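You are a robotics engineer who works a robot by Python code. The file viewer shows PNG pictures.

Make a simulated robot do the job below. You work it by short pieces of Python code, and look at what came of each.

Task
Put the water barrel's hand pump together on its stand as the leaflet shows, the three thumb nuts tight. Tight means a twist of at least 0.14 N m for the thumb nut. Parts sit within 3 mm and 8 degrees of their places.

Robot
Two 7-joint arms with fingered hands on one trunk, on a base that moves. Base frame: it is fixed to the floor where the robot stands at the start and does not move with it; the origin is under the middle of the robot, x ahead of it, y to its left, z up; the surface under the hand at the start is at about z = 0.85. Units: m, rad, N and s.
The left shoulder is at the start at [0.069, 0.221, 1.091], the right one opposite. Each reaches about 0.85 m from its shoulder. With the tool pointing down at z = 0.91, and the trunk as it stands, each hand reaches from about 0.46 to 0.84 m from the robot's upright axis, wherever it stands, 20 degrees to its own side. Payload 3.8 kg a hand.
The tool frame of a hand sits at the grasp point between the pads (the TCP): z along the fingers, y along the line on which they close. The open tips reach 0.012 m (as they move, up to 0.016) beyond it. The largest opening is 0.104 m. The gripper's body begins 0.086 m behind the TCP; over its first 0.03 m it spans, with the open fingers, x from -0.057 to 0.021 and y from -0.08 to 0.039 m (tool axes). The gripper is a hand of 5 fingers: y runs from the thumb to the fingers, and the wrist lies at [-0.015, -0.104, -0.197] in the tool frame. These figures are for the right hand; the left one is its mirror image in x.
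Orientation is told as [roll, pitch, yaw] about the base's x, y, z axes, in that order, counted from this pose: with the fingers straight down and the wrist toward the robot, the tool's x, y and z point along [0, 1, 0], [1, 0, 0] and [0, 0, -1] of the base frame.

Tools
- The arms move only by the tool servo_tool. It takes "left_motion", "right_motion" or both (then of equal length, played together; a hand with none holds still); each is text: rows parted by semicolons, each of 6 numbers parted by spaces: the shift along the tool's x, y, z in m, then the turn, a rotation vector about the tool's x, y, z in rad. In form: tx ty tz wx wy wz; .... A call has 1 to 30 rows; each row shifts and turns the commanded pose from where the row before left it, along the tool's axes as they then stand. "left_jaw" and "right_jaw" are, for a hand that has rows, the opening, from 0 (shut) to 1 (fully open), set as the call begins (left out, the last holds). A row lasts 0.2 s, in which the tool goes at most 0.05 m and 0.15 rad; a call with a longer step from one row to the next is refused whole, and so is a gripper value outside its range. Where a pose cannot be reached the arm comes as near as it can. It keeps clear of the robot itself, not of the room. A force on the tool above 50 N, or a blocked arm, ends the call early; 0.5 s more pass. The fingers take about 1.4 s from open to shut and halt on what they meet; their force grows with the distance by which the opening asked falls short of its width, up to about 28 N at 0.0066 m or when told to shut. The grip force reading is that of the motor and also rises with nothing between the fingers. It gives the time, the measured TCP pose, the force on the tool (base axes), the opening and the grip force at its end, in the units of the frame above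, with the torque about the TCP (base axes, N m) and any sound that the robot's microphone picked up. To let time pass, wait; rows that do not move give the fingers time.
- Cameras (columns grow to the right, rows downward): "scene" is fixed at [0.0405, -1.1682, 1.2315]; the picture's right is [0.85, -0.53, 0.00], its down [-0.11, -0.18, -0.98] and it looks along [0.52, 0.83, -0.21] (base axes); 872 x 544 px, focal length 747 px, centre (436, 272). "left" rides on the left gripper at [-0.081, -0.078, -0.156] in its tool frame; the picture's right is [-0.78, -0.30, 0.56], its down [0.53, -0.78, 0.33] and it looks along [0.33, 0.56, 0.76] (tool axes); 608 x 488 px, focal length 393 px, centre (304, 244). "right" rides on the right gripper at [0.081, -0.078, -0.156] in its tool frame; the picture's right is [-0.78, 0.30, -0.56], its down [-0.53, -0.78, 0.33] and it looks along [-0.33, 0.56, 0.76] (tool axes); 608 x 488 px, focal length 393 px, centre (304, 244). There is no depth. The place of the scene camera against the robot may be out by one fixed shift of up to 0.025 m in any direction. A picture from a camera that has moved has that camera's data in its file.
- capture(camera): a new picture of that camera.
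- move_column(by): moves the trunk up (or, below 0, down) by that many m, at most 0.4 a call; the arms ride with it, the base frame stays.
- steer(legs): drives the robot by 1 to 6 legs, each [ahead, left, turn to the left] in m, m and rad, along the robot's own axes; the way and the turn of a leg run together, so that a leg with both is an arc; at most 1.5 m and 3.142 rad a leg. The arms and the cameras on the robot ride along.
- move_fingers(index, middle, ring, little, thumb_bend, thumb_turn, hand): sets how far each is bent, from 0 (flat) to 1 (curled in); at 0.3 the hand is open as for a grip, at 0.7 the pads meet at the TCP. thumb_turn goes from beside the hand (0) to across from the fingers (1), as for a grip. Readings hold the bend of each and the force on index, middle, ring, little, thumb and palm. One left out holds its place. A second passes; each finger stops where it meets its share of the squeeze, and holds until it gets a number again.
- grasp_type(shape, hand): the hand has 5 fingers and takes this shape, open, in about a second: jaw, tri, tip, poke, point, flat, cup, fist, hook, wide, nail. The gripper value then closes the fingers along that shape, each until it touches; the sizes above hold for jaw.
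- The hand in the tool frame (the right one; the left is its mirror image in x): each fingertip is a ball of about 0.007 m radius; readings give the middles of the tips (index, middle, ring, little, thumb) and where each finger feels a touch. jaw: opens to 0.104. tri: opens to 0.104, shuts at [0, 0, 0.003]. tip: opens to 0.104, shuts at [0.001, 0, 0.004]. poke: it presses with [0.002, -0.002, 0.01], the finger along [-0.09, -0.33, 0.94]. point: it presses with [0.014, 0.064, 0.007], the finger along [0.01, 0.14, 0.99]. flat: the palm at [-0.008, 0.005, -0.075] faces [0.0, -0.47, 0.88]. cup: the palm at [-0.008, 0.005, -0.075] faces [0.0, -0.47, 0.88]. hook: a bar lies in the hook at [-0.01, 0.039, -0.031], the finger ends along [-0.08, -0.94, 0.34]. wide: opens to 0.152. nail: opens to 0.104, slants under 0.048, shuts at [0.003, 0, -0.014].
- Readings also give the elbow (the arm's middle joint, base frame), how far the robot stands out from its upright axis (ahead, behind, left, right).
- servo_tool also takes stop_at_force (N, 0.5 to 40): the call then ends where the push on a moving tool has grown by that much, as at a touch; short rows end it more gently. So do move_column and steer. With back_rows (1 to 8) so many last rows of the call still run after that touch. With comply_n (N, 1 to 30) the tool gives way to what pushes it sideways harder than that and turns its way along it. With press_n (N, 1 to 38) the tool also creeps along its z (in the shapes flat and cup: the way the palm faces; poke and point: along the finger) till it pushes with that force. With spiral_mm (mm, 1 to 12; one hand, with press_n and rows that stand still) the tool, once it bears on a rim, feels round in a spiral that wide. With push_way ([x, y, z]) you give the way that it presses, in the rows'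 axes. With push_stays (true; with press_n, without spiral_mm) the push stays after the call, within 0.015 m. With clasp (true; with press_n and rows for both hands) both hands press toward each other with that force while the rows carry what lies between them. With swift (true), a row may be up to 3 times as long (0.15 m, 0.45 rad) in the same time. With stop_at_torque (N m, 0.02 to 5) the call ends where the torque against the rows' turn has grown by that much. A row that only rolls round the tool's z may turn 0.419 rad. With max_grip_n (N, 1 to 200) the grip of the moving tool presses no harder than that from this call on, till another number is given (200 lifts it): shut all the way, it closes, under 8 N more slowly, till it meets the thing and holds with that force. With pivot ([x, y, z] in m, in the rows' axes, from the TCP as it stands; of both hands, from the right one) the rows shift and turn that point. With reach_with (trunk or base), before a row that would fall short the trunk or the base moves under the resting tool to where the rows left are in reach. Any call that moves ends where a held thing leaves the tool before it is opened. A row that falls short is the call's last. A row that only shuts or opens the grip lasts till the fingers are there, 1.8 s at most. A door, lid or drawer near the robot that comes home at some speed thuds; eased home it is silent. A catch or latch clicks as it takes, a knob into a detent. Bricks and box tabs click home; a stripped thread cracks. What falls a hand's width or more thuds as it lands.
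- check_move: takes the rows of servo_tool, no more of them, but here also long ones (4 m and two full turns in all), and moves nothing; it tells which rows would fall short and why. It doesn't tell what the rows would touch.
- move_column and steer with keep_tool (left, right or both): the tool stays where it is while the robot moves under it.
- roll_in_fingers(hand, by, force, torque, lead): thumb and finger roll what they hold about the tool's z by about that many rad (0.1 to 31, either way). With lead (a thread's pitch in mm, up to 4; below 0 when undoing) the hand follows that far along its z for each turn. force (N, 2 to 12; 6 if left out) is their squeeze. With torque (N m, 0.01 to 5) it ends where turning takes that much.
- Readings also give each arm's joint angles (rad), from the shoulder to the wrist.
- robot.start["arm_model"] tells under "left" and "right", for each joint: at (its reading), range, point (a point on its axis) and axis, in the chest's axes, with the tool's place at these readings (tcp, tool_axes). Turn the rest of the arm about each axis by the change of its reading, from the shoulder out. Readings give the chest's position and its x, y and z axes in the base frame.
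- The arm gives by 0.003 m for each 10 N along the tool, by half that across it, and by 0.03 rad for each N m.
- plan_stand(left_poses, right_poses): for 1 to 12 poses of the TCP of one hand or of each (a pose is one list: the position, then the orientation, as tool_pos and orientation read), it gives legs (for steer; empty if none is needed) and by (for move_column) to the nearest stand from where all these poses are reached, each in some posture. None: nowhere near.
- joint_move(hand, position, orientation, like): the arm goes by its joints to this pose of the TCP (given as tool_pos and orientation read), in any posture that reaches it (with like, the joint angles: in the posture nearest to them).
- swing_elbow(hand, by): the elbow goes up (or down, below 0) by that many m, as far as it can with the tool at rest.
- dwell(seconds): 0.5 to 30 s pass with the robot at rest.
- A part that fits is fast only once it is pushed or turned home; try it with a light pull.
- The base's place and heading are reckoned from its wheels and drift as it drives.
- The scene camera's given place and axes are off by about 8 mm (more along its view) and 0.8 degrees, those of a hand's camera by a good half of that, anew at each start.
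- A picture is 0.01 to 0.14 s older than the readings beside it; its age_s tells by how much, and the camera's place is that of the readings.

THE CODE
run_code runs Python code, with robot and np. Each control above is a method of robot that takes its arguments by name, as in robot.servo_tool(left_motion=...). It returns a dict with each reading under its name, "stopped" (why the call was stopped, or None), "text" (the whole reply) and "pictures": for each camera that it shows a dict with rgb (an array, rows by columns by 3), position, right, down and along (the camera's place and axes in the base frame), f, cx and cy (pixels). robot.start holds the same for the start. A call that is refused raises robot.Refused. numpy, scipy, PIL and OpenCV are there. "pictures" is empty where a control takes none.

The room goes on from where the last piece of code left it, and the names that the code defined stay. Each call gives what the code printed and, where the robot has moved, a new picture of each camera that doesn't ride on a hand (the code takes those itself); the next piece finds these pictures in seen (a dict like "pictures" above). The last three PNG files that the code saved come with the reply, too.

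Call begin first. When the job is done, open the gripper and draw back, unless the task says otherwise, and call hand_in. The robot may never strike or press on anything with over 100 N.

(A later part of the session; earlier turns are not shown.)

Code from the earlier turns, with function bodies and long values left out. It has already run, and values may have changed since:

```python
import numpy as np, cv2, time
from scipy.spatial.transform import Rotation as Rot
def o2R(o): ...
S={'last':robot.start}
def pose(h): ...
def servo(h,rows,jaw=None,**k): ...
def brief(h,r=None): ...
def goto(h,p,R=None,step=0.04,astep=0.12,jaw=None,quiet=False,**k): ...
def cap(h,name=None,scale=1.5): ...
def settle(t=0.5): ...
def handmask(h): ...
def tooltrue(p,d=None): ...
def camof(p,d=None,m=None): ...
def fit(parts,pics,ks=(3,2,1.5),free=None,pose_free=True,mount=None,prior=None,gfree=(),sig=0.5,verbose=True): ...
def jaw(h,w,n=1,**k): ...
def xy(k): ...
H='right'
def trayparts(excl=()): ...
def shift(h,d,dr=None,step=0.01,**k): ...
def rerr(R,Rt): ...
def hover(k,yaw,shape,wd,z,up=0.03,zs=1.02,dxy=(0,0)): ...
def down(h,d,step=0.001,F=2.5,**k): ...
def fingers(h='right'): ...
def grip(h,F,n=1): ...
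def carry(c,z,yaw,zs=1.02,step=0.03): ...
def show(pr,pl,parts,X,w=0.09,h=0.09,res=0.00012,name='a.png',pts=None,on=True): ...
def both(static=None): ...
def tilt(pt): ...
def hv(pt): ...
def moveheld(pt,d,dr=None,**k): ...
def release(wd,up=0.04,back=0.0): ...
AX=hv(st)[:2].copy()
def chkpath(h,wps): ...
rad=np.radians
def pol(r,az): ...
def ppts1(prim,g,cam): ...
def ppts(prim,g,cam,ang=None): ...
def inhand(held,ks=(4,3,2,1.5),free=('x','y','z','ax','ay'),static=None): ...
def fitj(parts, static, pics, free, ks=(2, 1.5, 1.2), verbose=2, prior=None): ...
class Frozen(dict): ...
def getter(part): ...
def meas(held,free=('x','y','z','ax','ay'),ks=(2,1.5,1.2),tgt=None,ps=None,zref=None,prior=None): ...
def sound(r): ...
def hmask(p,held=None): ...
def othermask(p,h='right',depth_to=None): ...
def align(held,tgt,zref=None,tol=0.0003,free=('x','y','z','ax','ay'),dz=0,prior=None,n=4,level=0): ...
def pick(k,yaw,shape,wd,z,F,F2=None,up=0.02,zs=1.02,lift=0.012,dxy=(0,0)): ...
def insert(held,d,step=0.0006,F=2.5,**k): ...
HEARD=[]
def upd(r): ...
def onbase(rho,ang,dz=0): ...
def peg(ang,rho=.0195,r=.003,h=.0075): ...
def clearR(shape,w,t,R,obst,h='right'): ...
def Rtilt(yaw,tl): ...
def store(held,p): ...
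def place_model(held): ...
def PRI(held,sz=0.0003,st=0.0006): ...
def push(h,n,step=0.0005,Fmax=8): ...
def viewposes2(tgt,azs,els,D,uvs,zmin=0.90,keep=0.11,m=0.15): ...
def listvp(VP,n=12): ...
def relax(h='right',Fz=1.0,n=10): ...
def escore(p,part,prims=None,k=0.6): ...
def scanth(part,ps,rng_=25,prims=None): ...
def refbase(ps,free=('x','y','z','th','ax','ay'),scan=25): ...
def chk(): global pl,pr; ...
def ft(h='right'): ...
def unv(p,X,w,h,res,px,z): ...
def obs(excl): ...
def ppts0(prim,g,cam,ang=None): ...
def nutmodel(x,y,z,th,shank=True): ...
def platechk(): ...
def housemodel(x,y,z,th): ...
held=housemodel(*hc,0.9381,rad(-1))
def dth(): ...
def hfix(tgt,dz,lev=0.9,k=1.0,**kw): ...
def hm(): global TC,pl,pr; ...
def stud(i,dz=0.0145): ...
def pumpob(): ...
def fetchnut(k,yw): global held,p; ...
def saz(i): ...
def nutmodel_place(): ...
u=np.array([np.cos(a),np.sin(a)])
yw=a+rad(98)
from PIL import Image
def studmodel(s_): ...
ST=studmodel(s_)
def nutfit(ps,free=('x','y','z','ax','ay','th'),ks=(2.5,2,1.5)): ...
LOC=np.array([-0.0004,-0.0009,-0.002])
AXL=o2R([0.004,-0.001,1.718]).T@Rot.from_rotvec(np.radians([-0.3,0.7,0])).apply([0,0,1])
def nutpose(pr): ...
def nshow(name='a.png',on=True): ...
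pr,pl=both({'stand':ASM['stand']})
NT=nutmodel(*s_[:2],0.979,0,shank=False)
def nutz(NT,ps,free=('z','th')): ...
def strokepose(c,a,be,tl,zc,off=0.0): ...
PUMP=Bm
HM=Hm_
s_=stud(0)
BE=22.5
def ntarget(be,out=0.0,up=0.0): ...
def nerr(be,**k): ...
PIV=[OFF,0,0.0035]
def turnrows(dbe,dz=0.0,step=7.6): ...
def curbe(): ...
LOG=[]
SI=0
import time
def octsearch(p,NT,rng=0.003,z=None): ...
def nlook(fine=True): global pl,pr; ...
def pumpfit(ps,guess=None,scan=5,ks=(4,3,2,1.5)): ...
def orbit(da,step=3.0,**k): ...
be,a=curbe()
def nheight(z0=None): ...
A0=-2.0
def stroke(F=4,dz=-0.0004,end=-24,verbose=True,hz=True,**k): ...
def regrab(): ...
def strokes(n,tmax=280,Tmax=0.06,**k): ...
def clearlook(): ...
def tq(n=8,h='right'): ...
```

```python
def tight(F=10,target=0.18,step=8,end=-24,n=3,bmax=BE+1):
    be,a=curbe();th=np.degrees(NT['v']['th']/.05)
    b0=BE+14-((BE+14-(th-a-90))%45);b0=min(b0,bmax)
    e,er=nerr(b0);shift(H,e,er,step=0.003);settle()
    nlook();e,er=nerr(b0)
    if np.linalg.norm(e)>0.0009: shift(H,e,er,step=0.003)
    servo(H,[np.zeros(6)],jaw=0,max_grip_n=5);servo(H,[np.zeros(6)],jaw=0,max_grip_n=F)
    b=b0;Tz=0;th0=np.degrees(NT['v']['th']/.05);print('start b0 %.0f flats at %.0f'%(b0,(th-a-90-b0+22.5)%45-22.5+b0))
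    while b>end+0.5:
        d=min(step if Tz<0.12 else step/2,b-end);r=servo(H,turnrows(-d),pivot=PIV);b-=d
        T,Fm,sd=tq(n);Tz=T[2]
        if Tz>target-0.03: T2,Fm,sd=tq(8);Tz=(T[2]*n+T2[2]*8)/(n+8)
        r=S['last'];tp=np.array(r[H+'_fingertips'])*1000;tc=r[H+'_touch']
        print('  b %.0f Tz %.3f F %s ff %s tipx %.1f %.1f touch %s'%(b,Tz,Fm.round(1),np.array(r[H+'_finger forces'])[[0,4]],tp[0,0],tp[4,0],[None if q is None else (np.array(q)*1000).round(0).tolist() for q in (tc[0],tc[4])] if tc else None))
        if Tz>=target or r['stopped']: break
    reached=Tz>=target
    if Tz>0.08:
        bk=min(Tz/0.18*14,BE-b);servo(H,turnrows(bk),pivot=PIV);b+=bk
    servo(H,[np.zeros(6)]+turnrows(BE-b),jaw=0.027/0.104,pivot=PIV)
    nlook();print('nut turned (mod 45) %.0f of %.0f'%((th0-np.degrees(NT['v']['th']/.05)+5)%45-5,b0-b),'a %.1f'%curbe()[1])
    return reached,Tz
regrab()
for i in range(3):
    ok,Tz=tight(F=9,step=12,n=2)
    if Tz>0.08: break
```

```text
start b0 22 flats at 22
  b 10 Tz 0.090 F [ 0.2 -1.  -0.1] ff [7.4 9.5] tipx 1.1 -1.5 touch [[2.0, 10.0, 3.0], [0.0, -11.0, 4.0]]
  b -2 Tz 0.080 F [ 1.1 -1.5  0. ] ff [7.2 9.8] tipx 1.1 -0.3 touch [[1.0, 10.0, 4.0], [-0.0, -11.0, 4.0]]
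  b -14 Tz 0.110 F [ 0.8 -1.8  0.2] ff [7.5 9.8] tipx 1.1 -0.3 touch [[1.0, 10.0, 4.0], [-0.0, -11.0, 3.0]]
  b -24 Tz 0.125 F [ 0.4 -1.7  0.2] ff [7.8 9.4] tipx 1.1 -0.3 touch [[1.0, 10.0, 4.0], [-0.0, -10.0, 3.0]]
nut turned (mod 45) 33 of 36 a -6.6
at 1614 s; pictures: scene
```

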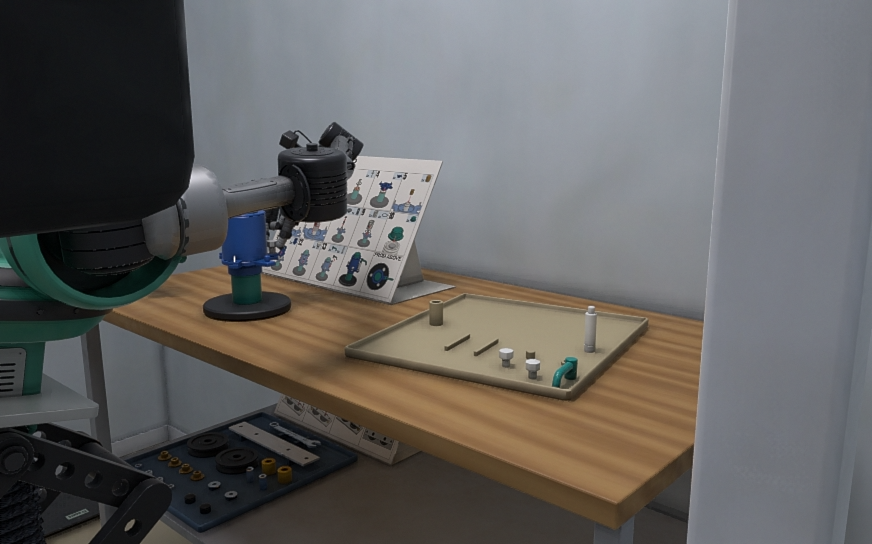

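```python
for i in range(3):
    ok,Tz=tight(F=13,step=8,n=3,target=0.185)
    if ok: break
print(ok,Tz,HEARD[-3:])
```

```text
start b0 24 flats at 33
  b 16 Tz 0.100 F [-0.  -1.2  0.3] ff [12.6 14.5] tipx 0.6 -0.7 touch [[-0.0, 9.0, 5.0], [0.0, -11.0, 4.0]]
  b 8 Tz 0.117 F [ 0.5 -2.5  0.6] ff [11.8 15.7] tipx 0.1 -0.7 touch [[0.0, 9.0, 5.0], [1.0, -11.0, 5.0]]
  b -0 Tz 0.110 F [ 1.8 -3.   0.7] ff [12.2 16.6] tipx 0.1 -0.3 touch [[0.0, 8.0, 4.0], [2.0, -11.0, 4.0]]
  b -8 Tz 0.127 F [ 1.7 -3.   1.3] ff [10.9 16. ] tipx 0.1 -0.3 touch [[1.0, 9.0, 5.0], [1.0, -11.0, 4.0]]
  b -12 Tz 0.120 F [ 1.9 -2.8  1.2] ff [10.6 14.8] tipx 0.4 -0.3 touch [[2.0, 8.0, 5.0], [1.0, -11.0, 4.0]]
  b -16 Tz 0.147 F [ 2.5 -3.6  1.2] ff [10.5 15.1] tipx 0.4 -0.3 touch [[1.0, 9.0, 5.0], [0.0, -10.0, 4.0]]
  b -20 Tz 0.133 F [ 2.6 -3.2  0.9] ff [11.1 14.9] tipx 0.4 -0.3 touch [[2.0, 9.0, 5.0], [1.0, -12.0, 4.0]]
  b -24 Tz 0.143 F [ 2.2 -3.7  1. ] ff [10.9 15.2] tipx 0.4 -0.3 touch [[2.0, 8.0, 5.0], [1.0, -11.0, 4.0]]
nut turned (mod 45) 30 of 36 a -8.6
start b0 4 flats at 4
  b -4 Tz 0.073 F [ 0.5 -0.9 -0.1] ff [12.8 14.9] tipx 3.5 -0.4 touch [[3.0, 10.0, 4.0], [1.0, -10.0, 3.0]]
  b -12 Tz 0.150 F [ 1.2 -3.4  1. ] ff [11.8 16.6] tipx 1.4 -0.2 touch [[2.0, 9.0, 5.0], [0.0, -10.0, 4.0]]
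  b -16 Tz 0.147 F [ 1.5 -3.3  1.1] ff [11.8 16.6] tipx 1.4 -0.2 touch [[2.0, 10.0, 4.0], [1.0, -11.0, 4.0]]
  b -20 Tz 0.140 F [ 0.7 -3.3  1.3] ff [11.8 16.6] tipx 1.4 -0.2 touch [[1.0, 9.0, 5.0], [2.0, -10.0, 4.0]]
  b -24 Tz 0.159 F [ 0.7 -3.6  1.1] ff [11.8 16.5] tipx 1.4 -0.2 touch [[1.0, 9.0, 4.0], [1.0, -11.0, 5.0]]
nut turned (mod 45) 16 of 16 a -12.8
start b0 -4 flats at -4
  b -12 Tz 0.027 F [ 0.5 -0.8 -0. ] ff [5.5 7.1] tipx 1.6 -0.4 touch [[2.0, 8.0, 5.0], [1.0, -11.0, 4.0]]
  b -20 Tz 0.067 F [ 1.5 -2.   0.3] ff [12.1 14. ] tipx 0.5 -1.2 touch [[1.0, 10.0, 5.0], [0.0, -10.0, 3.0]]
  b -24 Tz 0.150 F [ 2.  -2.1  1.6] ff [12.2 14.4] tipx 1.1 -0.8 touch [[2.0, 9.0, 5.0], [1.0, -12.0, 3.0]]
nut turned (mod 45) 39 of 8 a -14.5
False 0.15 [(498.4, 'heard: snap'), (644.5, 'heard: snap')]
at 1679 s; pictures: scene
```

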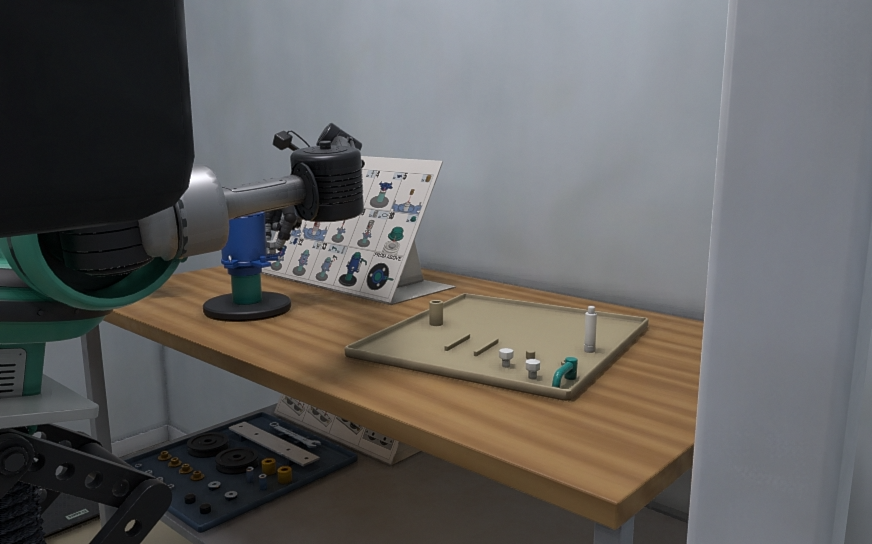

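```python
def tight(F=10,target=0.18,step=8,end=-24,n=3,bmax=BE+1,full=True):
    be,a=curbe();th=np.degrees(NT['v']['th']/.05)
    b0=BE+14-((BE+14-(th-a-90))%45);b0=min(b0,bmax)
    if full and b0<8: b0=bmax
    e,er=nerr(b0);shift(H,e,er,step=0.003);settle()
    nlook();e,er=nerr(b0)
    if np.linalg.norm(e)>0.0009: shift(H,e,er,step=0.003)
    servo(H,[np.zeros(6)],jaw=0,max_grip_n=5);servo(H,[np.zeros(6)]*4,jaw=0,max_grip_n=F)
    b=b0;Tz=0;th0=np.degrees(NT['v']['th']/.05);a0=curbe()[1];print('start b0 %.0f flats at %.0f'%(b0,(th-a-90-b0+22.5)%45-22.5+b0))
    tang=np.array([-np.sin(rad(a0)),np.cos(rad(a0)),0])
    while b>end+0.5:
        d=min(step,b-end);rows=turnrows(-d);sh=pose(H)[1].T@tang*0.052*rad(np.clip(A0-a0+4,0,6))*d/47
        r=servo(H,[rw+np.r_[sh/len(rows),0,0,0] for rw in rows],pivot=PIV);b-=d
        T,Fm,sd=tq(n);Tz=T[2]
        if Tz>target-0.015: T2,Fm,sd=tq(8);Tz=(T[2]*n+T2[2]*8)/(n+8)
        r=S['last'];tp=np.array(r[H+'_fingertips'])*1000;tc=r[H+'_touch']
        print('  b %.0f Tz %.3f F %s ff %s tipx %.1f %.1f touch %s'%(b,Tz,Fm.round(1),np.array(r[H+'_finger forces'])[[0,4]],tp[0,0],tp[4,0],[None if q is None else (np.array(q)*1000).round(0).tolist() for q in (tc[0],tc[4])] if tc else None))
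        if Tz>=target or r['stopped']: break
    reached=Tz>=target;b1=b
    if Tz>0.08:
        bk=min(Tz/0.18*9,BE-b);servo(H,turnrows(bk),pivot=PIV);b+=bk
    servo(H,[np.zeros(6)]+turnrows(BE-b),jaw=0.027/0.104,pivot=PIV)
    nlook();a1=curbe()[1];print('nut turned on the stud (mod 45) %.0f of %.0f'%((th0-np.degrees(NT['v']['th']/.05)+(a1-a0)+5)%45-5,b0-b1),'a %.1f'%a1)
    return reached,Tz
for i in range(2):
    ok,Tz=tight(F=14,step=8,n=3,target=0.185)
    if ok: break
print(ok,Tz,HEARD[-3:])
```

```text
start b0 24 flats at 39
  b 16 Tz 0.063 F [-0.1 -1.1 -0. ] ff [13.2 15. ] tipx 0.3 -0.4 touch [[0.0, 11.0, 4.0], [0.0, -8.0, 3.0]]
  b 8 Tz 0.103 F [ 1.  -2.1  0.1] ff [11.8 15.9] tipx -0.2 -1.2 touch [[1.0, 10.0, 4.0], [-0.0, -10.0, 4.0]]
  b -0 Tz 0.158 F [ 2.6 -3.7  1.1] ff [11.4 17. ] tipx 1.1 -1.5 touch [[1.0, 9.0, 5.0], [-1.0, -10.0, 5.0]]
  b -8 Tz 0.103 F [ 5.6 -5.   2.7] ff [ 9.3 15.7] tipx 1.1 0.9 touch [[2.0, 10.0, 4.0], [3.0, -8.0, 3.0]]
  b -16 Tz 0.060 F [ 6.9 -4.2  3.5] ff [10.7 14.1] tipx 1.1 2.2 touch [[3.0, 10.0, 4.0], [4.0, -6.0, 3.0]]
Traceback (most recent call last):
  File "code198", line 26, in <module>
    ok,Tz=tight(F=14,step=8,n=3,target=0.185)
          ~~~~~^^^^^^^^^^^^^^^^^^^^^^^^^^^^^^
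  File "code198", line 16, in tight
    r=S['last'];tp=np.array(r[H+'_fingertips'])*1000;tc=r[H+'_touch']
                                                        ~^^^^^^^^^^^^
KeyError: 'right_touch'
at 1700 s; pictures: scene
```

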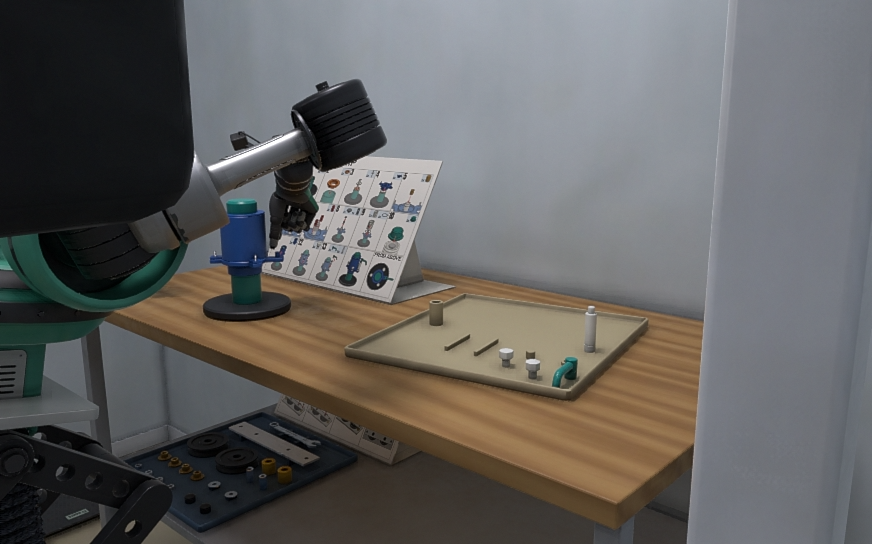

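```python
brief(H);fingers();print(HEARD[-2:])
pr=cap(H);pr['mask']=hmask(pr);pl=cap('left');pl['mask']=handmask('left');othermask(pl)
show(pr,pl,{},np.array([*AX[:2],0.975]),w=0.18,h=0.18,res=0.00026)
```

```text
right t 1700.4 p [0.4959, 0.1468, 0.9758] o [0.347, -0.002, 0.899] F [-0.5, 0.6, -0.2] T [-0.02, -0.02, 0.02] w 0.0 g 13.6 stop None
   tips [[2.0, 3.6, 4.3], [-8.3, -1.4, -58.8], [-1.3, -4.0, 2.0]] ff [0.1, 0.0, 0.0, 0.0, 0.1, 0.0] []
[(498.4, 'heard: snap'), (644.5, 'heard: snap')]
at 1700 s; pictures: a.png
```

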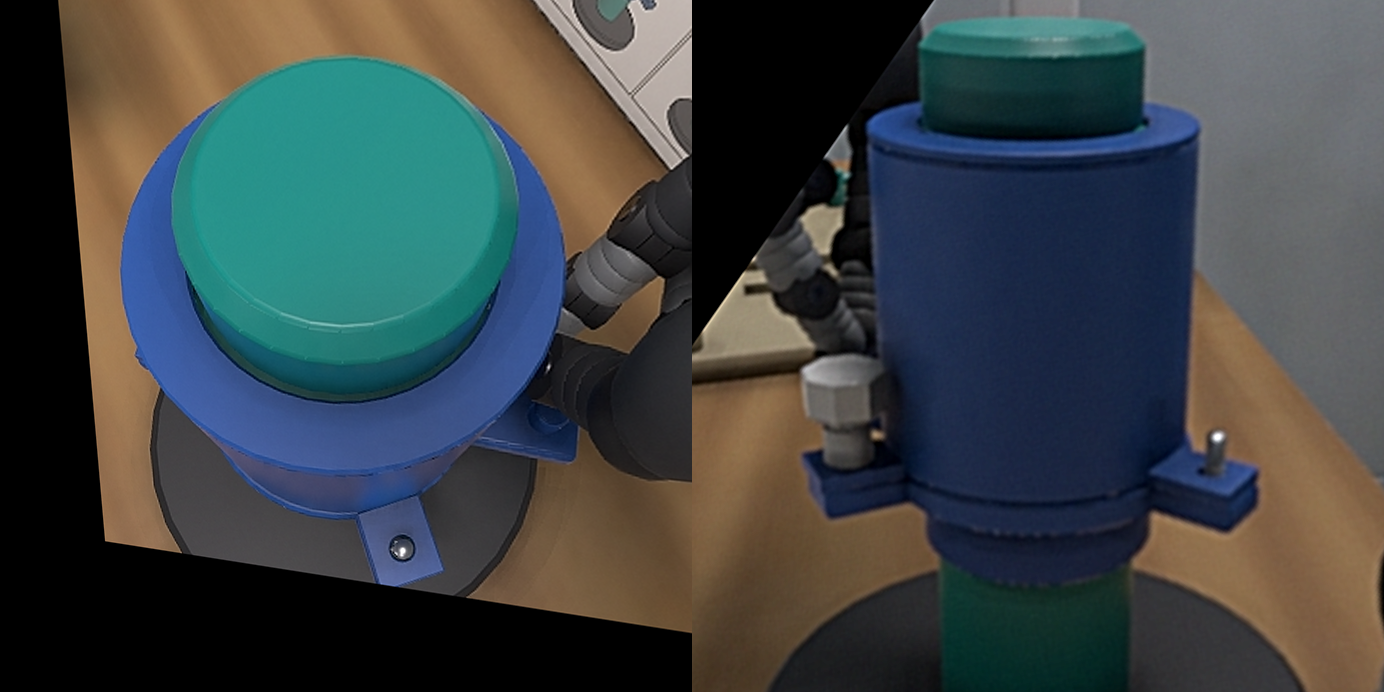

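```python
def leave(out=0.02):
    t,R=pose(H);u=t[:2]-AX[:2];u/=np.linalg.norm(u)
    shift(H,[*(u*0.004),0.02],step=0.005);shift(H,[*(u*out),0.03],step=0.01)
    t,R=pose(H);goto(H,[*t[:2],1.095],R,step=0.015,quiet=True)
def pics():
    global pr,pl
    pr=cap(H);pr['mask']=hmask(pr);pl=cap('left');pl['mask']=handmask('left');othermask(pl);return pr,pl
def turnpump(dth_,yaw0):
    t,R=pose(H)
    if S['last'][H+'_shape']!='tri': upd(robot.grasp_type(shape='tri',hand=H))
    c=hv(HM)[:2]
    goto(H,[*c,1.095],[0,0,yaw0],step=0.02,astep=0.1,jaw=0.098/0.104,quiet=True,max_grip_n=20)
    goto(H,[*c,1.055],[0,0,yaw0],step=0.01,quiet=True);settle()
    pumpfit(pics());t,R=tooltrue(pr);c=hv(HM)[:2];th0=np.degrees(PUMP['v']['th']/.05)
    shift(H,[*(c-t[:2]),0],rerr(R,o2R([0,0,yaw0])));r=down(H,t[2]-1.0325,0.003,2.5);settle()
    if r['stopped']: brief(H);fingers();return
    servo(H,[np.zeros(6)],jaw=0,max_grip_n=6);settle();fingers()
    shift(H,[*(AX[:2]-c),0],step=0.001)
    dth=dth_(th0) if callable(dth_) else dth_
    n=int(np.ceil(abs(dth)/5));R=pose(H)[1];up=R.T@np.array([0,0,1.])
    r=servo(H,[np.r_[0,0,0,up*rad(dth)/n]]*n);settle();brief(H);fingers()
    jaw(H,0.098);settle();down(H,-0.05,0.008,None);settle()
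    pumpfit(pics(),guess=th0+dth,scan=8)
leave()
pumpfit(pics(),guess=-18,scan=14)
print(chkpath(H,[([*AX[:2],1.095],[0,0,0.1]),([*AX[:2],1.032],[0,0,0.1]),([*AX[:2],1.032],[0,0,2.2]),([*AX[:2],1.09],[0,0,2.2])]))
turnpump(lambda th:62-th,0.1)
show(pr,pl,{'h':HM,'p':PUMP},np.array([*AX[:2],0.975]),w=0.16,h=0.17,res=0.00023)
```

```text
base off [-0.4   1.13] housing off [0.22 0.77] th -25.10
every row is in reach
   base off [-0.53  0.42] housing off [0.12 0.87] th -24.74
   tips [[8.2, 52.0, 5.3], [-9.4, 44.6, 4.5], [1.4, -44.7, 4.2]] ff [0.0, 3.3, 0.0, 0.0, 3.4, 0.0] [('right_touch', [None, [-0.0062, 0.0402, 0.0036], None, None, [0.0015, -0.0389, 0.0003]])]
right t 1720.3 p [0.4419, 0.1577, 1.0318] o [-0.005, -0.006, 1.609] F [-0.2, 1.9, -0.2] T [0.03, -0.04, 0.06] w 0.0732 g 5.7 stop None
   tips [[9.4, 48.0, 4.4], [-9.3, 43.0, 4.3], [0.1, -39.0, 3.4]] ff [0.0, 0.1, 0.0, 0.0, 0.0, 0.1] []
   base off [-0.58  0.14] housing off [-1.36  0.55] th 59.67
at 1725 s; pictures: scene, a.png
```

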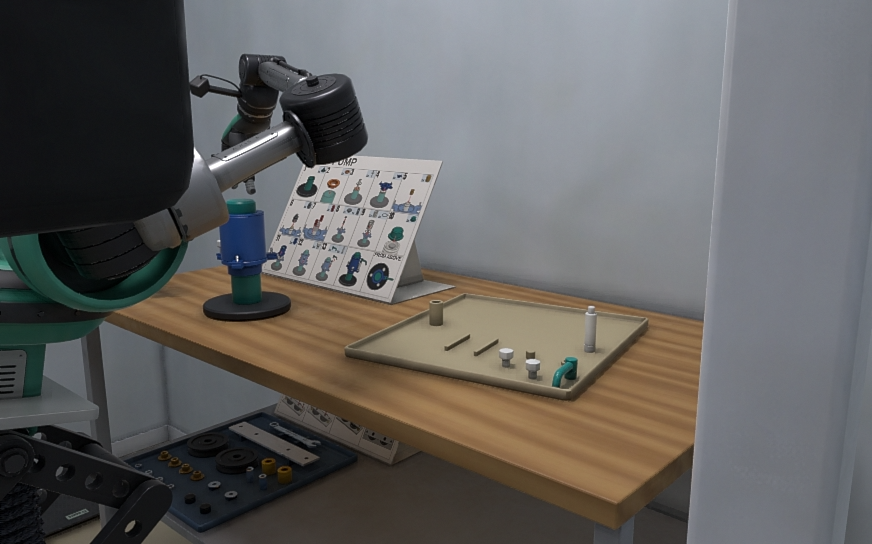

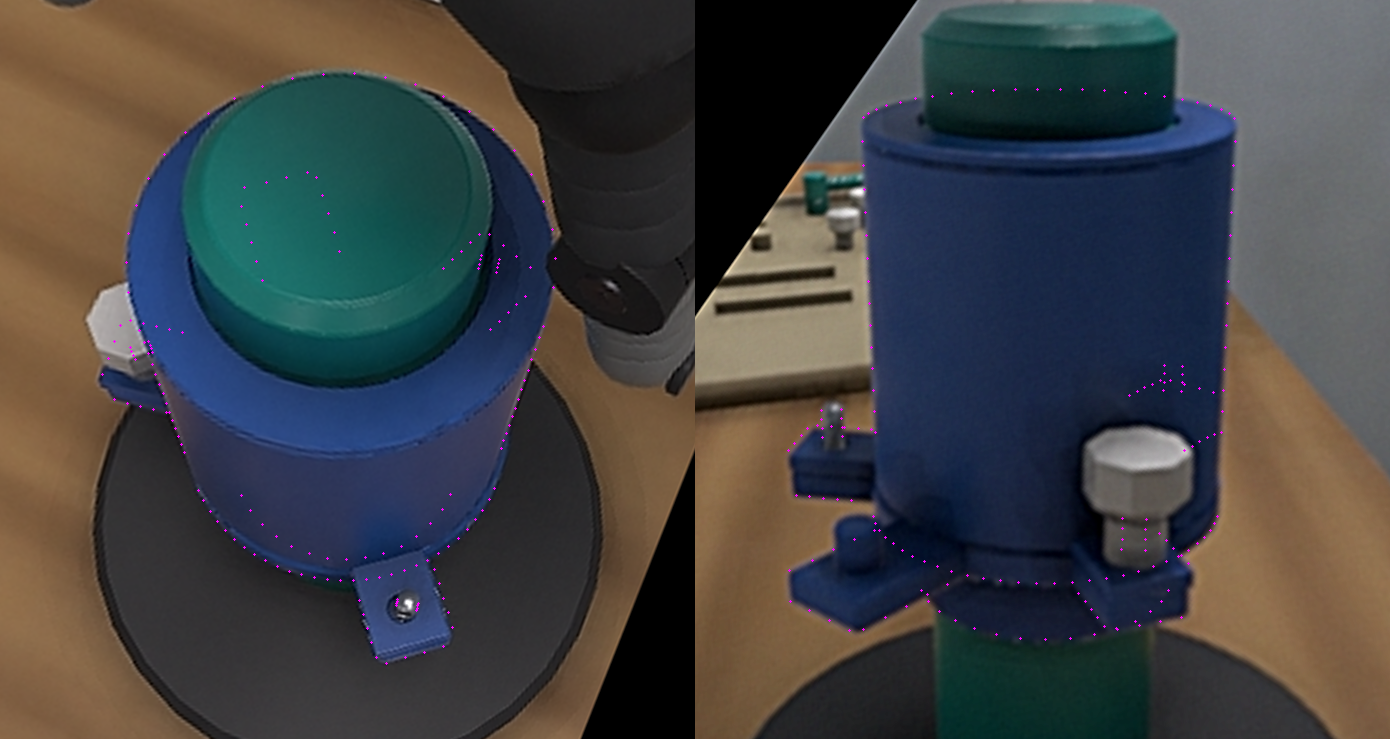

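```python
def tostud(si):
    global s_,a,u,yw,ST,SI,LOC,AXL
    SI=si;a=saz(si);s_=stud(si);u=np.array([np.cos(a),np.sin(a)]);yw=a+rad(98)
    t,R=pose(H);goto(H,[*t[:2],1.0],R,step=0.015,quiet=True)
    goto(H,[0.58,-0.05,1.09],[0,0,1.2],step=0.03,quiet=True)
    r=goto(H,[*(s_[:2]+0.011*u),1.09],[0,0,yw],step=0.025,quiet=True)
    r=goto(H,[*(s_[:2]+0.011*u),0.995],[0,0,yw],step=0.005,quiet=True,stop_at_force=2.5);settle();brief(H);fingers()
    nutmodel_place();pumpfit(pics());s_=stud(si)
    ST=studmodel(s_);fit({'s':ST},[pr,pl],ks=(3,2,1.5),pose_free=False,free=('x','y','z'),verbose=2,prior={('s','z'):(0.9635,0.0005)});print((hv(ST)-s_)*1000)
    held['prims']=[('oct','a','z','far'),('oct','a','z-Hh','near'),('octs','a','z-0.001','z-Hh+0.001',4),('near','rs','z-L',16)]
    nutfit((pr,pl));LOC=held['loc'].copy();AXL=tooltrue(pr)[1].T@Rot.from_rotvec(tilt(held)).apply([0,0,1])
    show(pr,pl,{'h':held,'s':ST},np.array([*(s_[:2]+0.005*u),0.975]),w=0.06,h=0.06,res=0.0001)
if fetchnut('nut2',0.61):
    Image.open('a.png').save('b.png');tostud(1)
```

```text
(np.float64(0.01668897572357709), 'speg')
hover err mm [-1.68 -0.84 -0.61] mrad [-1.   1.3  3.6] d [ 0.4  0.7  0.1  0.  -0.1  0.2]
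hover err mm [-0.42  0.46  1.25] mrad [-1.9  2.3 -4.4] d [-0.2  0.4 -0.  -0.1  0.   0.1]
hover err mm [ 0.63 -0.26 -0.14] mrad [ 3.2 -1.5  2. ] d [ 0.4  0.7  0.1 -0.1 -0.   0.2]
right t 1735.2 p [0.6567, -0.3575, 0.8964] o [-0.001, 0.003, 0.608] F [0.2, 0.7, -0.1] T [0.0, 0.01, 0.01] w 0.0319 g 0.0 stop None
nut2     x=657.5(0.1) y=-356.9(0.1) z=878.0 th=30.1(1.4) ax=0.0 ay=0.0 a=9.7 Hh=9.8 rs=6.0 L=22.5 | n 31 med 0.21
hover err mm [-1.78 -0.41 -0.68] mrad [-4.   1.4 -6.3] d [-0.2 -0.8  0.3 -0.1 -0.  -0.1]
hover err mm [-0.18  0.72  0.28] mrad [ 3.7 -1.8  0.4] d [ 0.2  0.4 -0.   0.  -0.   0.1]
hover err mm [-0.37 -0.71  0.43] mrad [-3.   1.9  1.2] d [-0.2  0.3  0.2 -0.1 -0.   0. ]
right t 1738.7 p [0.6579, -0.3564, 0.8917] o [0.001, -0.003, 0.609] F [-0.5, 0.6, 0.0] T [0.01, 0.01, -0.01] w 0.0319 g 0.0 stop None
at grasp err [-0.5  -0.42  0.02]
right t 1743.1 p [0.658, -0.3568, 0.8758] o [0.001, -0.003, 0.609] F [-0.3, -0.8, 0.8] T [0.0, 0.01, 0.0] w 0.0152 g 4.1 stop None
   tips [[-0.3, 14.6, 4.0], [-8.5, -3.1, -54.8], [-0.2, -16.0, 3.3]] ff [4.6, 0.0, 0.1, 0.0, 4.6, 0.0] [('right_touch', [[-0.0001, 0.0098, 0.004], None, None, None, [-0.0003, -0.0101, 0.0022]])]
right t 1744.8 p [0.658, -0.3568, 0.8758] o [0.001, -0.003, 0.609] F [-0.2, -0.3, -0.5] T [-0.01, -0.01, 0.02] w 0.0138 g 5.7 stop None
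   tips [[1.3, 15.6, 3.8], [-8.6, -1.2, -58.2], [-0.2, -16.0, 3.3]] ff [6.8, 0.0, 0.1, 0.0, 6.6, 0.1] [('right_touch', [[0.0, 0.0106, 0.0034], None, None, None, [-0.0008, -0.0102, 0.0039]])]
   tips [[1.3, 15.6, 3.8], [-8.6, -1.2, -58.2], [-0.2, -16.0, 3.3]] ff [6.7, 0.0, 0.1, 0.1, 6.7, 0.0] [('right_touch', [[-0.0003, 0.0101, 0.004], None, None, None, [0.0, -0.0102, 0.0034]])]
h        x=658.2(0.2) y=-357.0(0.2) z=908.0 th=28.6(1.6) ax=-0.5(0.7) ay=1.8(0.8) a=9.7 Hh=9.8 rs=6.0 L=22.5 | n 23 med 0.14
in hand [-0.2117  0.0558 -0.6999] [-0.5736  2.0774  0.    ] -2.167228492626724
   tips [[1.3, 15.6, 3.8], [-8.6, -1.2, -58.2], [-0.2, -16.0, 3.3]] ff [6.7, 0.0, 0.1, 0.0, 6.7, 0.0] [('right_touch', [[0.0009, 0.0098, 0.0042], None, None, None, [-0.0005, -0.0102, 0.0036]])]
right t 1760.0 p [0.5051, 0.1553, 0.9929] o [0.002, 0.001, 1.705] F [-0.2, 0.0, 0.1] T [0.01, 0.02, 0.0] w 0.0138 g 6.0 stop None
   tips [[0.5, 15.1, 4.5], [-8.6, -1.2, -58.2], [-0.2, -16.2, 2.6]] ff [5.9, 0.1, 0.0, 0.0, 5.8, 0.1] [('right_touch', [[-0.0012, 0.0099, 0.0043], None, None, None, [0.0, -0.01, 0.0042]])]
   base off [-0.59  0.15] housing off [-1.    0.33] th 59.64
s        x=493.5(0.1) y=156.9(0.2) z=963.0(0.2) r=2.4 | n 25 med 0.31
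[-0.3082 -0.5151  0.04  ]
h        x=506.1(0.2) y=156.5(0.2) z=993.4(0.1) th=82.1(1.7) ax=-2.3(0.7) ay=0.4(0.5) a=9.7 Hh=9.8 rs=6.0 L=22.5 | n 38 med 0.22
   in hand [-1.1  0.5  0.6] tilt [-2.6  0.5] bottom-stud [12.46 -1.46  7.86]
at 1760 s; pictures: scene, b.png, a.png
```

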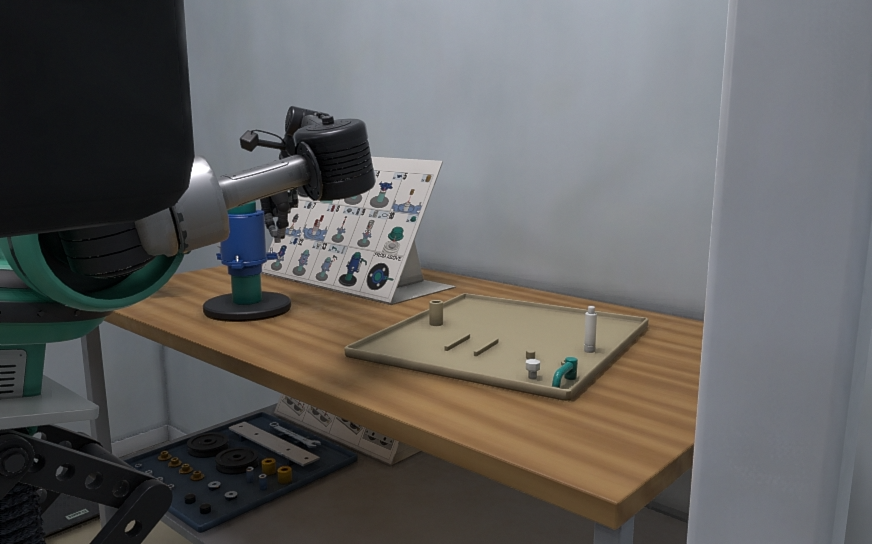

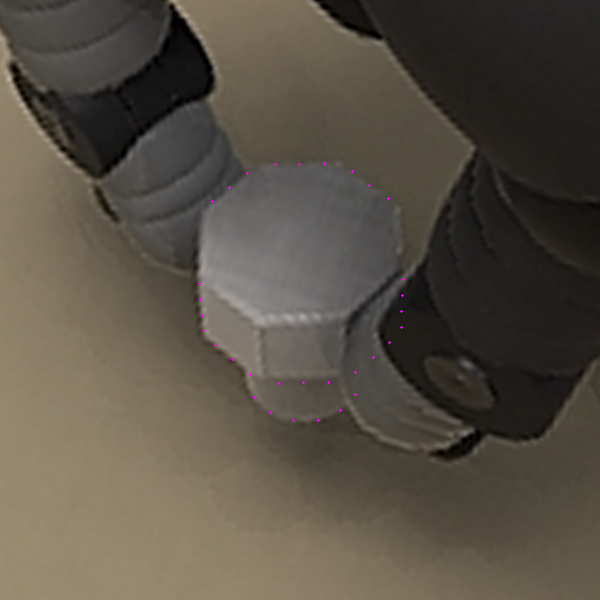

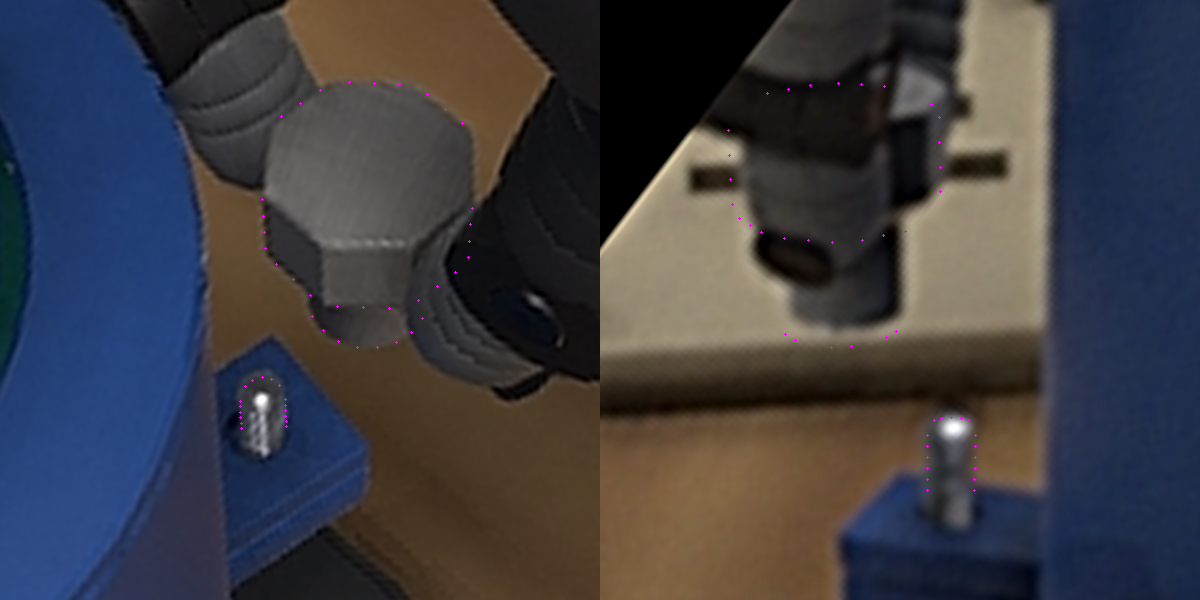

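```python
def raysearch(m,rng=0.004):
    q=dict(pl);q['mask']=handmask('left');cam=camof(pr)[0];c=hv(m).copy();out=[]
    for dz in np.arange(-rng,rng+1e-6,0.0002):
        X=c+(cam-c)/(cam[2]-c[2])*dz;m['v'].update(x=X[0],y=X[1],z=X[2]);out.append((escore(q,m,[('near','rs','z-L',16),('side','rs','z-L+0.001','z-L+0.005',4),('octs','a','z-0.001','z-Hh+0.001',4)]),dz,X))
    s,dz,X=max(out,key=lambda o:o[0]);m['v'].update(x=X[0],y=X[1],z=X[2]);print('ray dz',dz)
raysearch(held)
held['prims'].append(('side','rs','z-L+0.001','z-L+0.005',4))
nutfit((pr,pl),ks=(1.5,1.2));LOC=held['loc'].copy();AXL=tooltrue(pr)[1].T@Rot.from_rotvec(tilt(held)).apply([0,0,1])
show(pr,pl,{'h':held,'s':ST},np.array([*(s_[:2]+0.005*u),0.975]),w=0.06,h=0.06,res=0.0001,name='b.png')
def overstud():
    r=moveheld(held,[*(-held['off']),0],-tilt(held)*0.6,step=0.003,stop_at_force=2.5)
    r=moveheld(held,[0,0,-(held['bot'][2]-hv(ST)[2]-0.004)],step=0.002,stop_at_force=2.5);brief(H);fingers()
    for it in range(3):
        pumpfit(pics(),scan=0);nutpose(pr)
        if np.linalg.norm(held['off'])<0.0004 or it==2: break
        shift(H,[*(-held['off']),0]);settle()
    nshow()
overstud()
```

```text
ray dz 0.0016000000000000025
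h        x=505.3(0.1) y=155.4(0.2) z=995.3(0.1) th=82.3(1.7) ax=-1.8(0.7) ay=0.2(0.5) a=9.7 Hh=9.8 rs=6.0 L=22.5 | n 50 med 0.25
   in hand [-0.2 -0.5 -1.4] tilt [-2.1  0.3] bottom-stud [11.75 -2.37  9.83]
right t 1763.4 p [0.4936, 0.1581, 0.9882] o [-0.006, -0.025, 1.704] F [-0.4, -0.2, -0.2] T [0.01, 0.0, 0.01] w 0.0138 g 5.7 stop None
   tips [[0.5, 15.1, 4.5], [-8.6, -1.2, -58.2], [-0.2, -16.2, 2.6]] ff [6.0, 0.0, 0.0, 0.1, 5.8, 0.1] [('right_touch', [[0.0006, 0.0103, 0.0043], None, None, None, [-0.0001, -0.0103, 0.0034]])]
   base off [-0.56  0.08] housing off [-1.07  0.47] th 59.64
   tilt [-0.7 -0. ] bottom-stud [0.63 1.12 4.42] d [0.2 0.6 0. ]
   base off [-0.51  0.02] housing off [-1.02  0.3 ] th 59.69
   tilt [-0.6 -0. ] bottom-stud [0.43 0.44 5.25] d [ 0.2  0.1 -0.2]
   base off [-0.47  0.11] housing off [-0.97  0.52] th 59.66
   tilt [-0.6 -0. ] bottom-stud [ 0.15 -0.11  4.52] d [ 0.5 -0.2  0.1]
at 1765 s; pictures: scene, b.png, a.png
```

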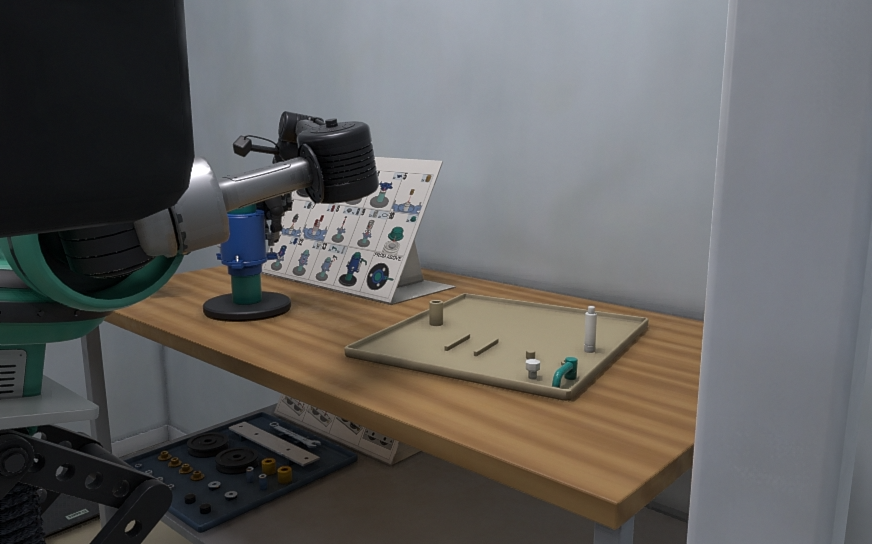

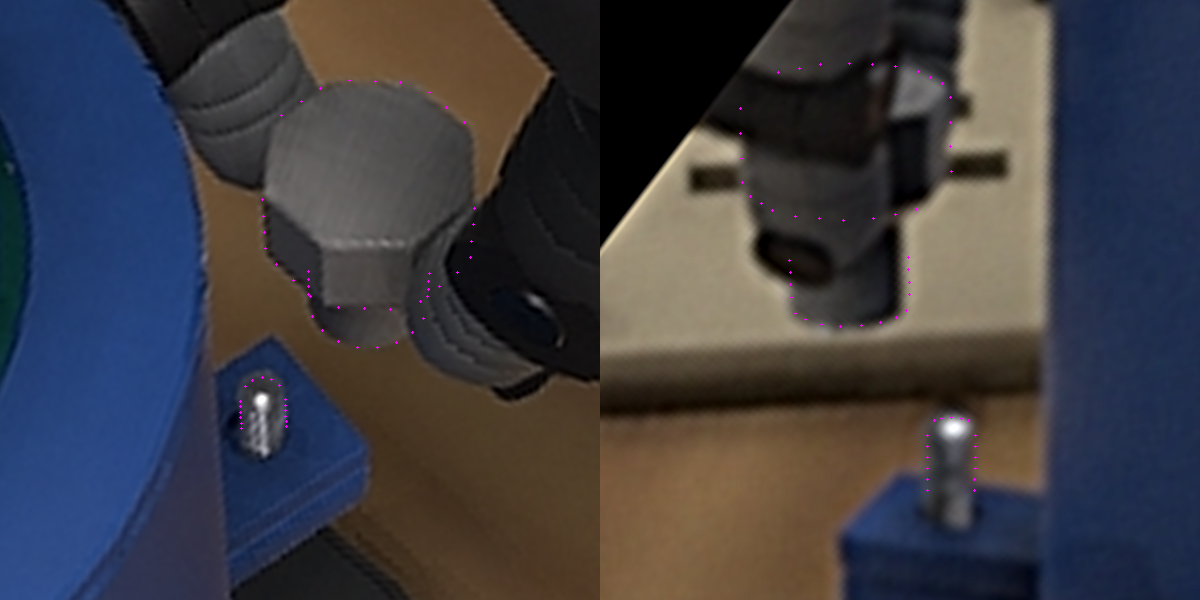

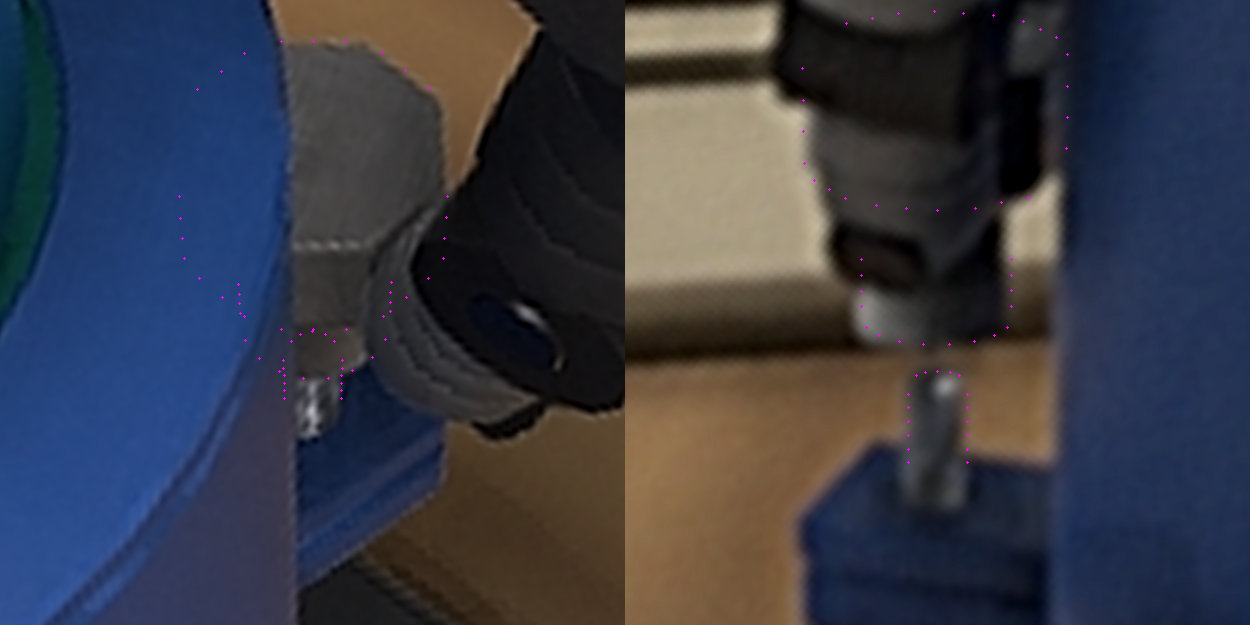

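```python
def seatnut():
    r=down(H,0.015,0.0006,2.0);settle();brief(H);fingers();print(r['stopped'])
    pumpfit(pics(),scan=0);nutpose(pr);nshow(on=False);print(held['bot']);return held['bot'][2]
shift(H,[-0.0003,0,0])
zb=seatnut()
```

```text
right t 1771.1 p [0.4925, 0.1582, 0.9789] o [-0.006, -0.025, 1.704] F [1.1, -1.5, 1.9] T [0.0, -0.02, 0.02] w 0.0139 g 5.9 stop None
   tips [[-0.6, 14.4, 3.4], [-8.6, -1.2, -58.2], [-0.2, -16.2, 2.6]] ff [5.9, 0.1, 0.0, 0.0, 6.5, 0.0] [('right_touch', [[0.0001, 0.009, 0.0038], None, None, None, [-0.0001, -0.0107, 0.0036]])]
stopped in row 21 (right hand): the force on the tool changed by as much as was asked; the commanded pose now lies on the row's line, as far along as the tool got
   base off [-0.41  0.26] housing off [-0.88  0.59] th 59.78
   tilt [-0.6  0. ] bottom-stud [ 0.08  0.56 -5.65] d [ 0.5  0.1 -0.6]
[0.4936 0.1575 0.9574]
at 1771 s; pictures: scene, a.png
```

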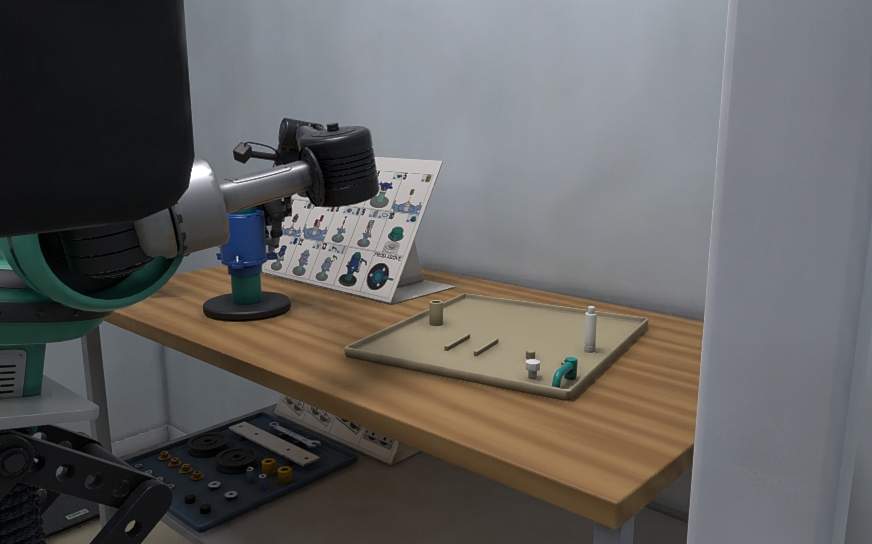

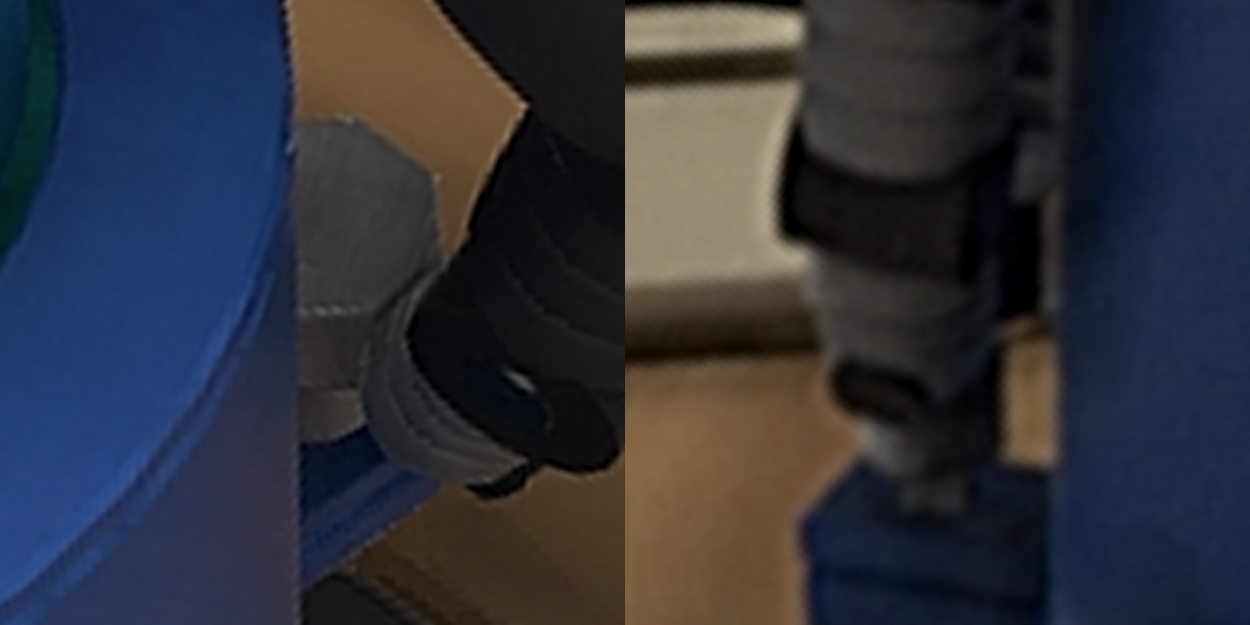

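```python
def startnut():
    global NT
    shift(H,[0,0,-0.0003],[0,0,-rad(16)]);settle();brief(H);fingers()
    jaw(H,0.03);settle();down(H,-0.004,0.002,None)
    s_=stud(SI);NT=nutmodel(*s_[:2],0.9799,0,shank=False);NT['v'].update(a=0.0097,Hh=0.0105)
    T_,R_=ntarget(0,out=0.001,up=0.002);goto(H,T_,R_,step=0.002,astep=0.06,quiet=True);settle();brief(H);fingers()
    jaw(H,0.027);nlook();print(curbe(),hv(NT),stud(SI))
startnut()
LOG=[]
done=strokes(14,F=5,tmax=220)
show(pr,pl,{'n':NT},hv(NT)-[0,0,.012],0.06,0.06,0.0001)
```

```text
right t 1773.1 p [0.4923, 0.1581, 0.9787] o [-0.008, -0.028, 1.425] F [1.6, -1.3, 0.5] T [-0.04, -0.01, -0.02] w 0.0155 g 5.9 stop None
   tips [[-0.6, 14.4, 3.4], [-8.6, -1.2, -58.2], [0.1, -17.1, 3.5]] ff [6.1, 0.0, 0.0, 0.0, 6.8, 0.0] [('right_touch', [[0.0002, 0.0087, 0.0041], None, None, None, [0.0001, -0.0115, 0.0023]])]
right t 1778.0 p [0.4961, 0.1564, 0.9802] o [0.351, 0.002, 1.569] F [-0.3, 0.7, -0.2] T [0.01, 0.02, -0.01] w 0.03 g 0.0 stop None
   tips [[-0.2, 22.5, 3.7], [-8.8, -3.2, -46.1], [-0.1, -23.2, 3.6]] ff [0.0, 0.0, 0.0, 0.1, 0.0, 0.1] []
(np.float64(1.4550531500471209), np.float64(-1.761498193339018)) [0.4935 0.1569 0.9799] [0.4937 0.1573 0.963 ]
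b0 -6 turned 18 lag 5  Tz 0.02 F [ 0.6 -0.8  0.4] ff 2.7 3.9 tipx 0.5 -1.2 e [-0.2 -1.4 -2.1] a -1.8 z nan t 1785 
b0 24 turned 48 lag 13  Tz 0.04 F [ 1.5 -0.6  0.7] ff 3.2 3.8 tipx 0.0 -1.1 e [ 0.2 -1.  -0.1] a -2.2 z nan t 1791 
b0 24 turned 48 lag 6  Tz 0.03 F [ 1.3 -0.7  0.4] ff 4.3 5.1 tipx 1.6 -0.3 e [-0.  -2.  -0.5] a -3.8 z nan t 1797 
b0 -4 turned 20 lag -1  Tz 0.00 F [ 0.5 -0.6  0.7] ff 5.0 5.6 tipx 0.2 -0.7 e [-0.9 -4.2 -0.4] a -2.0 z nan t 1804 
b0 19 turned 43 lag 0  Tz 0.01 F [ 0.9 -0.7 -0. ] ff 4.5 5.0 tipx 0.3 -1.1 e [ 0.5 -1.9 -0.4] a -3.8 z nan t 1811 
b0 23 turned 47 lag 13  Tz 0.05 F [ 1.4 -0.3  0.4] ff 4.2 4.8 tipx -0.5 0.0 e [-1.1 -2.4  0.4] a -3.1 z nan t 1817 
b0 24 turned 48 lag 5  Tz 0.00 F [ 1.5 -0.9  1.3] ff 3.6 4.1 tipx 1.0 0.7 e [ 0.2 -2.8 -0.8] a -4.3 z nan t 1824 
b0 24 turned 48 lag 1  Tz 0.08 F [ 1.8 -1.   0.8] ff 4.2 5.0 tipx 1.5 -0.6 e [-0.9 -3.   0.7] a -3.6 z nan t 1830 
b0 24 turned 48 lag 13  Tz 0.03 F [-0.5 -0.9 -0. ] ff 3.8 5.0 tipx 0.8 0.1 e [-0.6 -2.8 -1.9] a -1.2 z nan t 1836 
z est 0.9790
at 1836 s; pictures: scene, a.png
```

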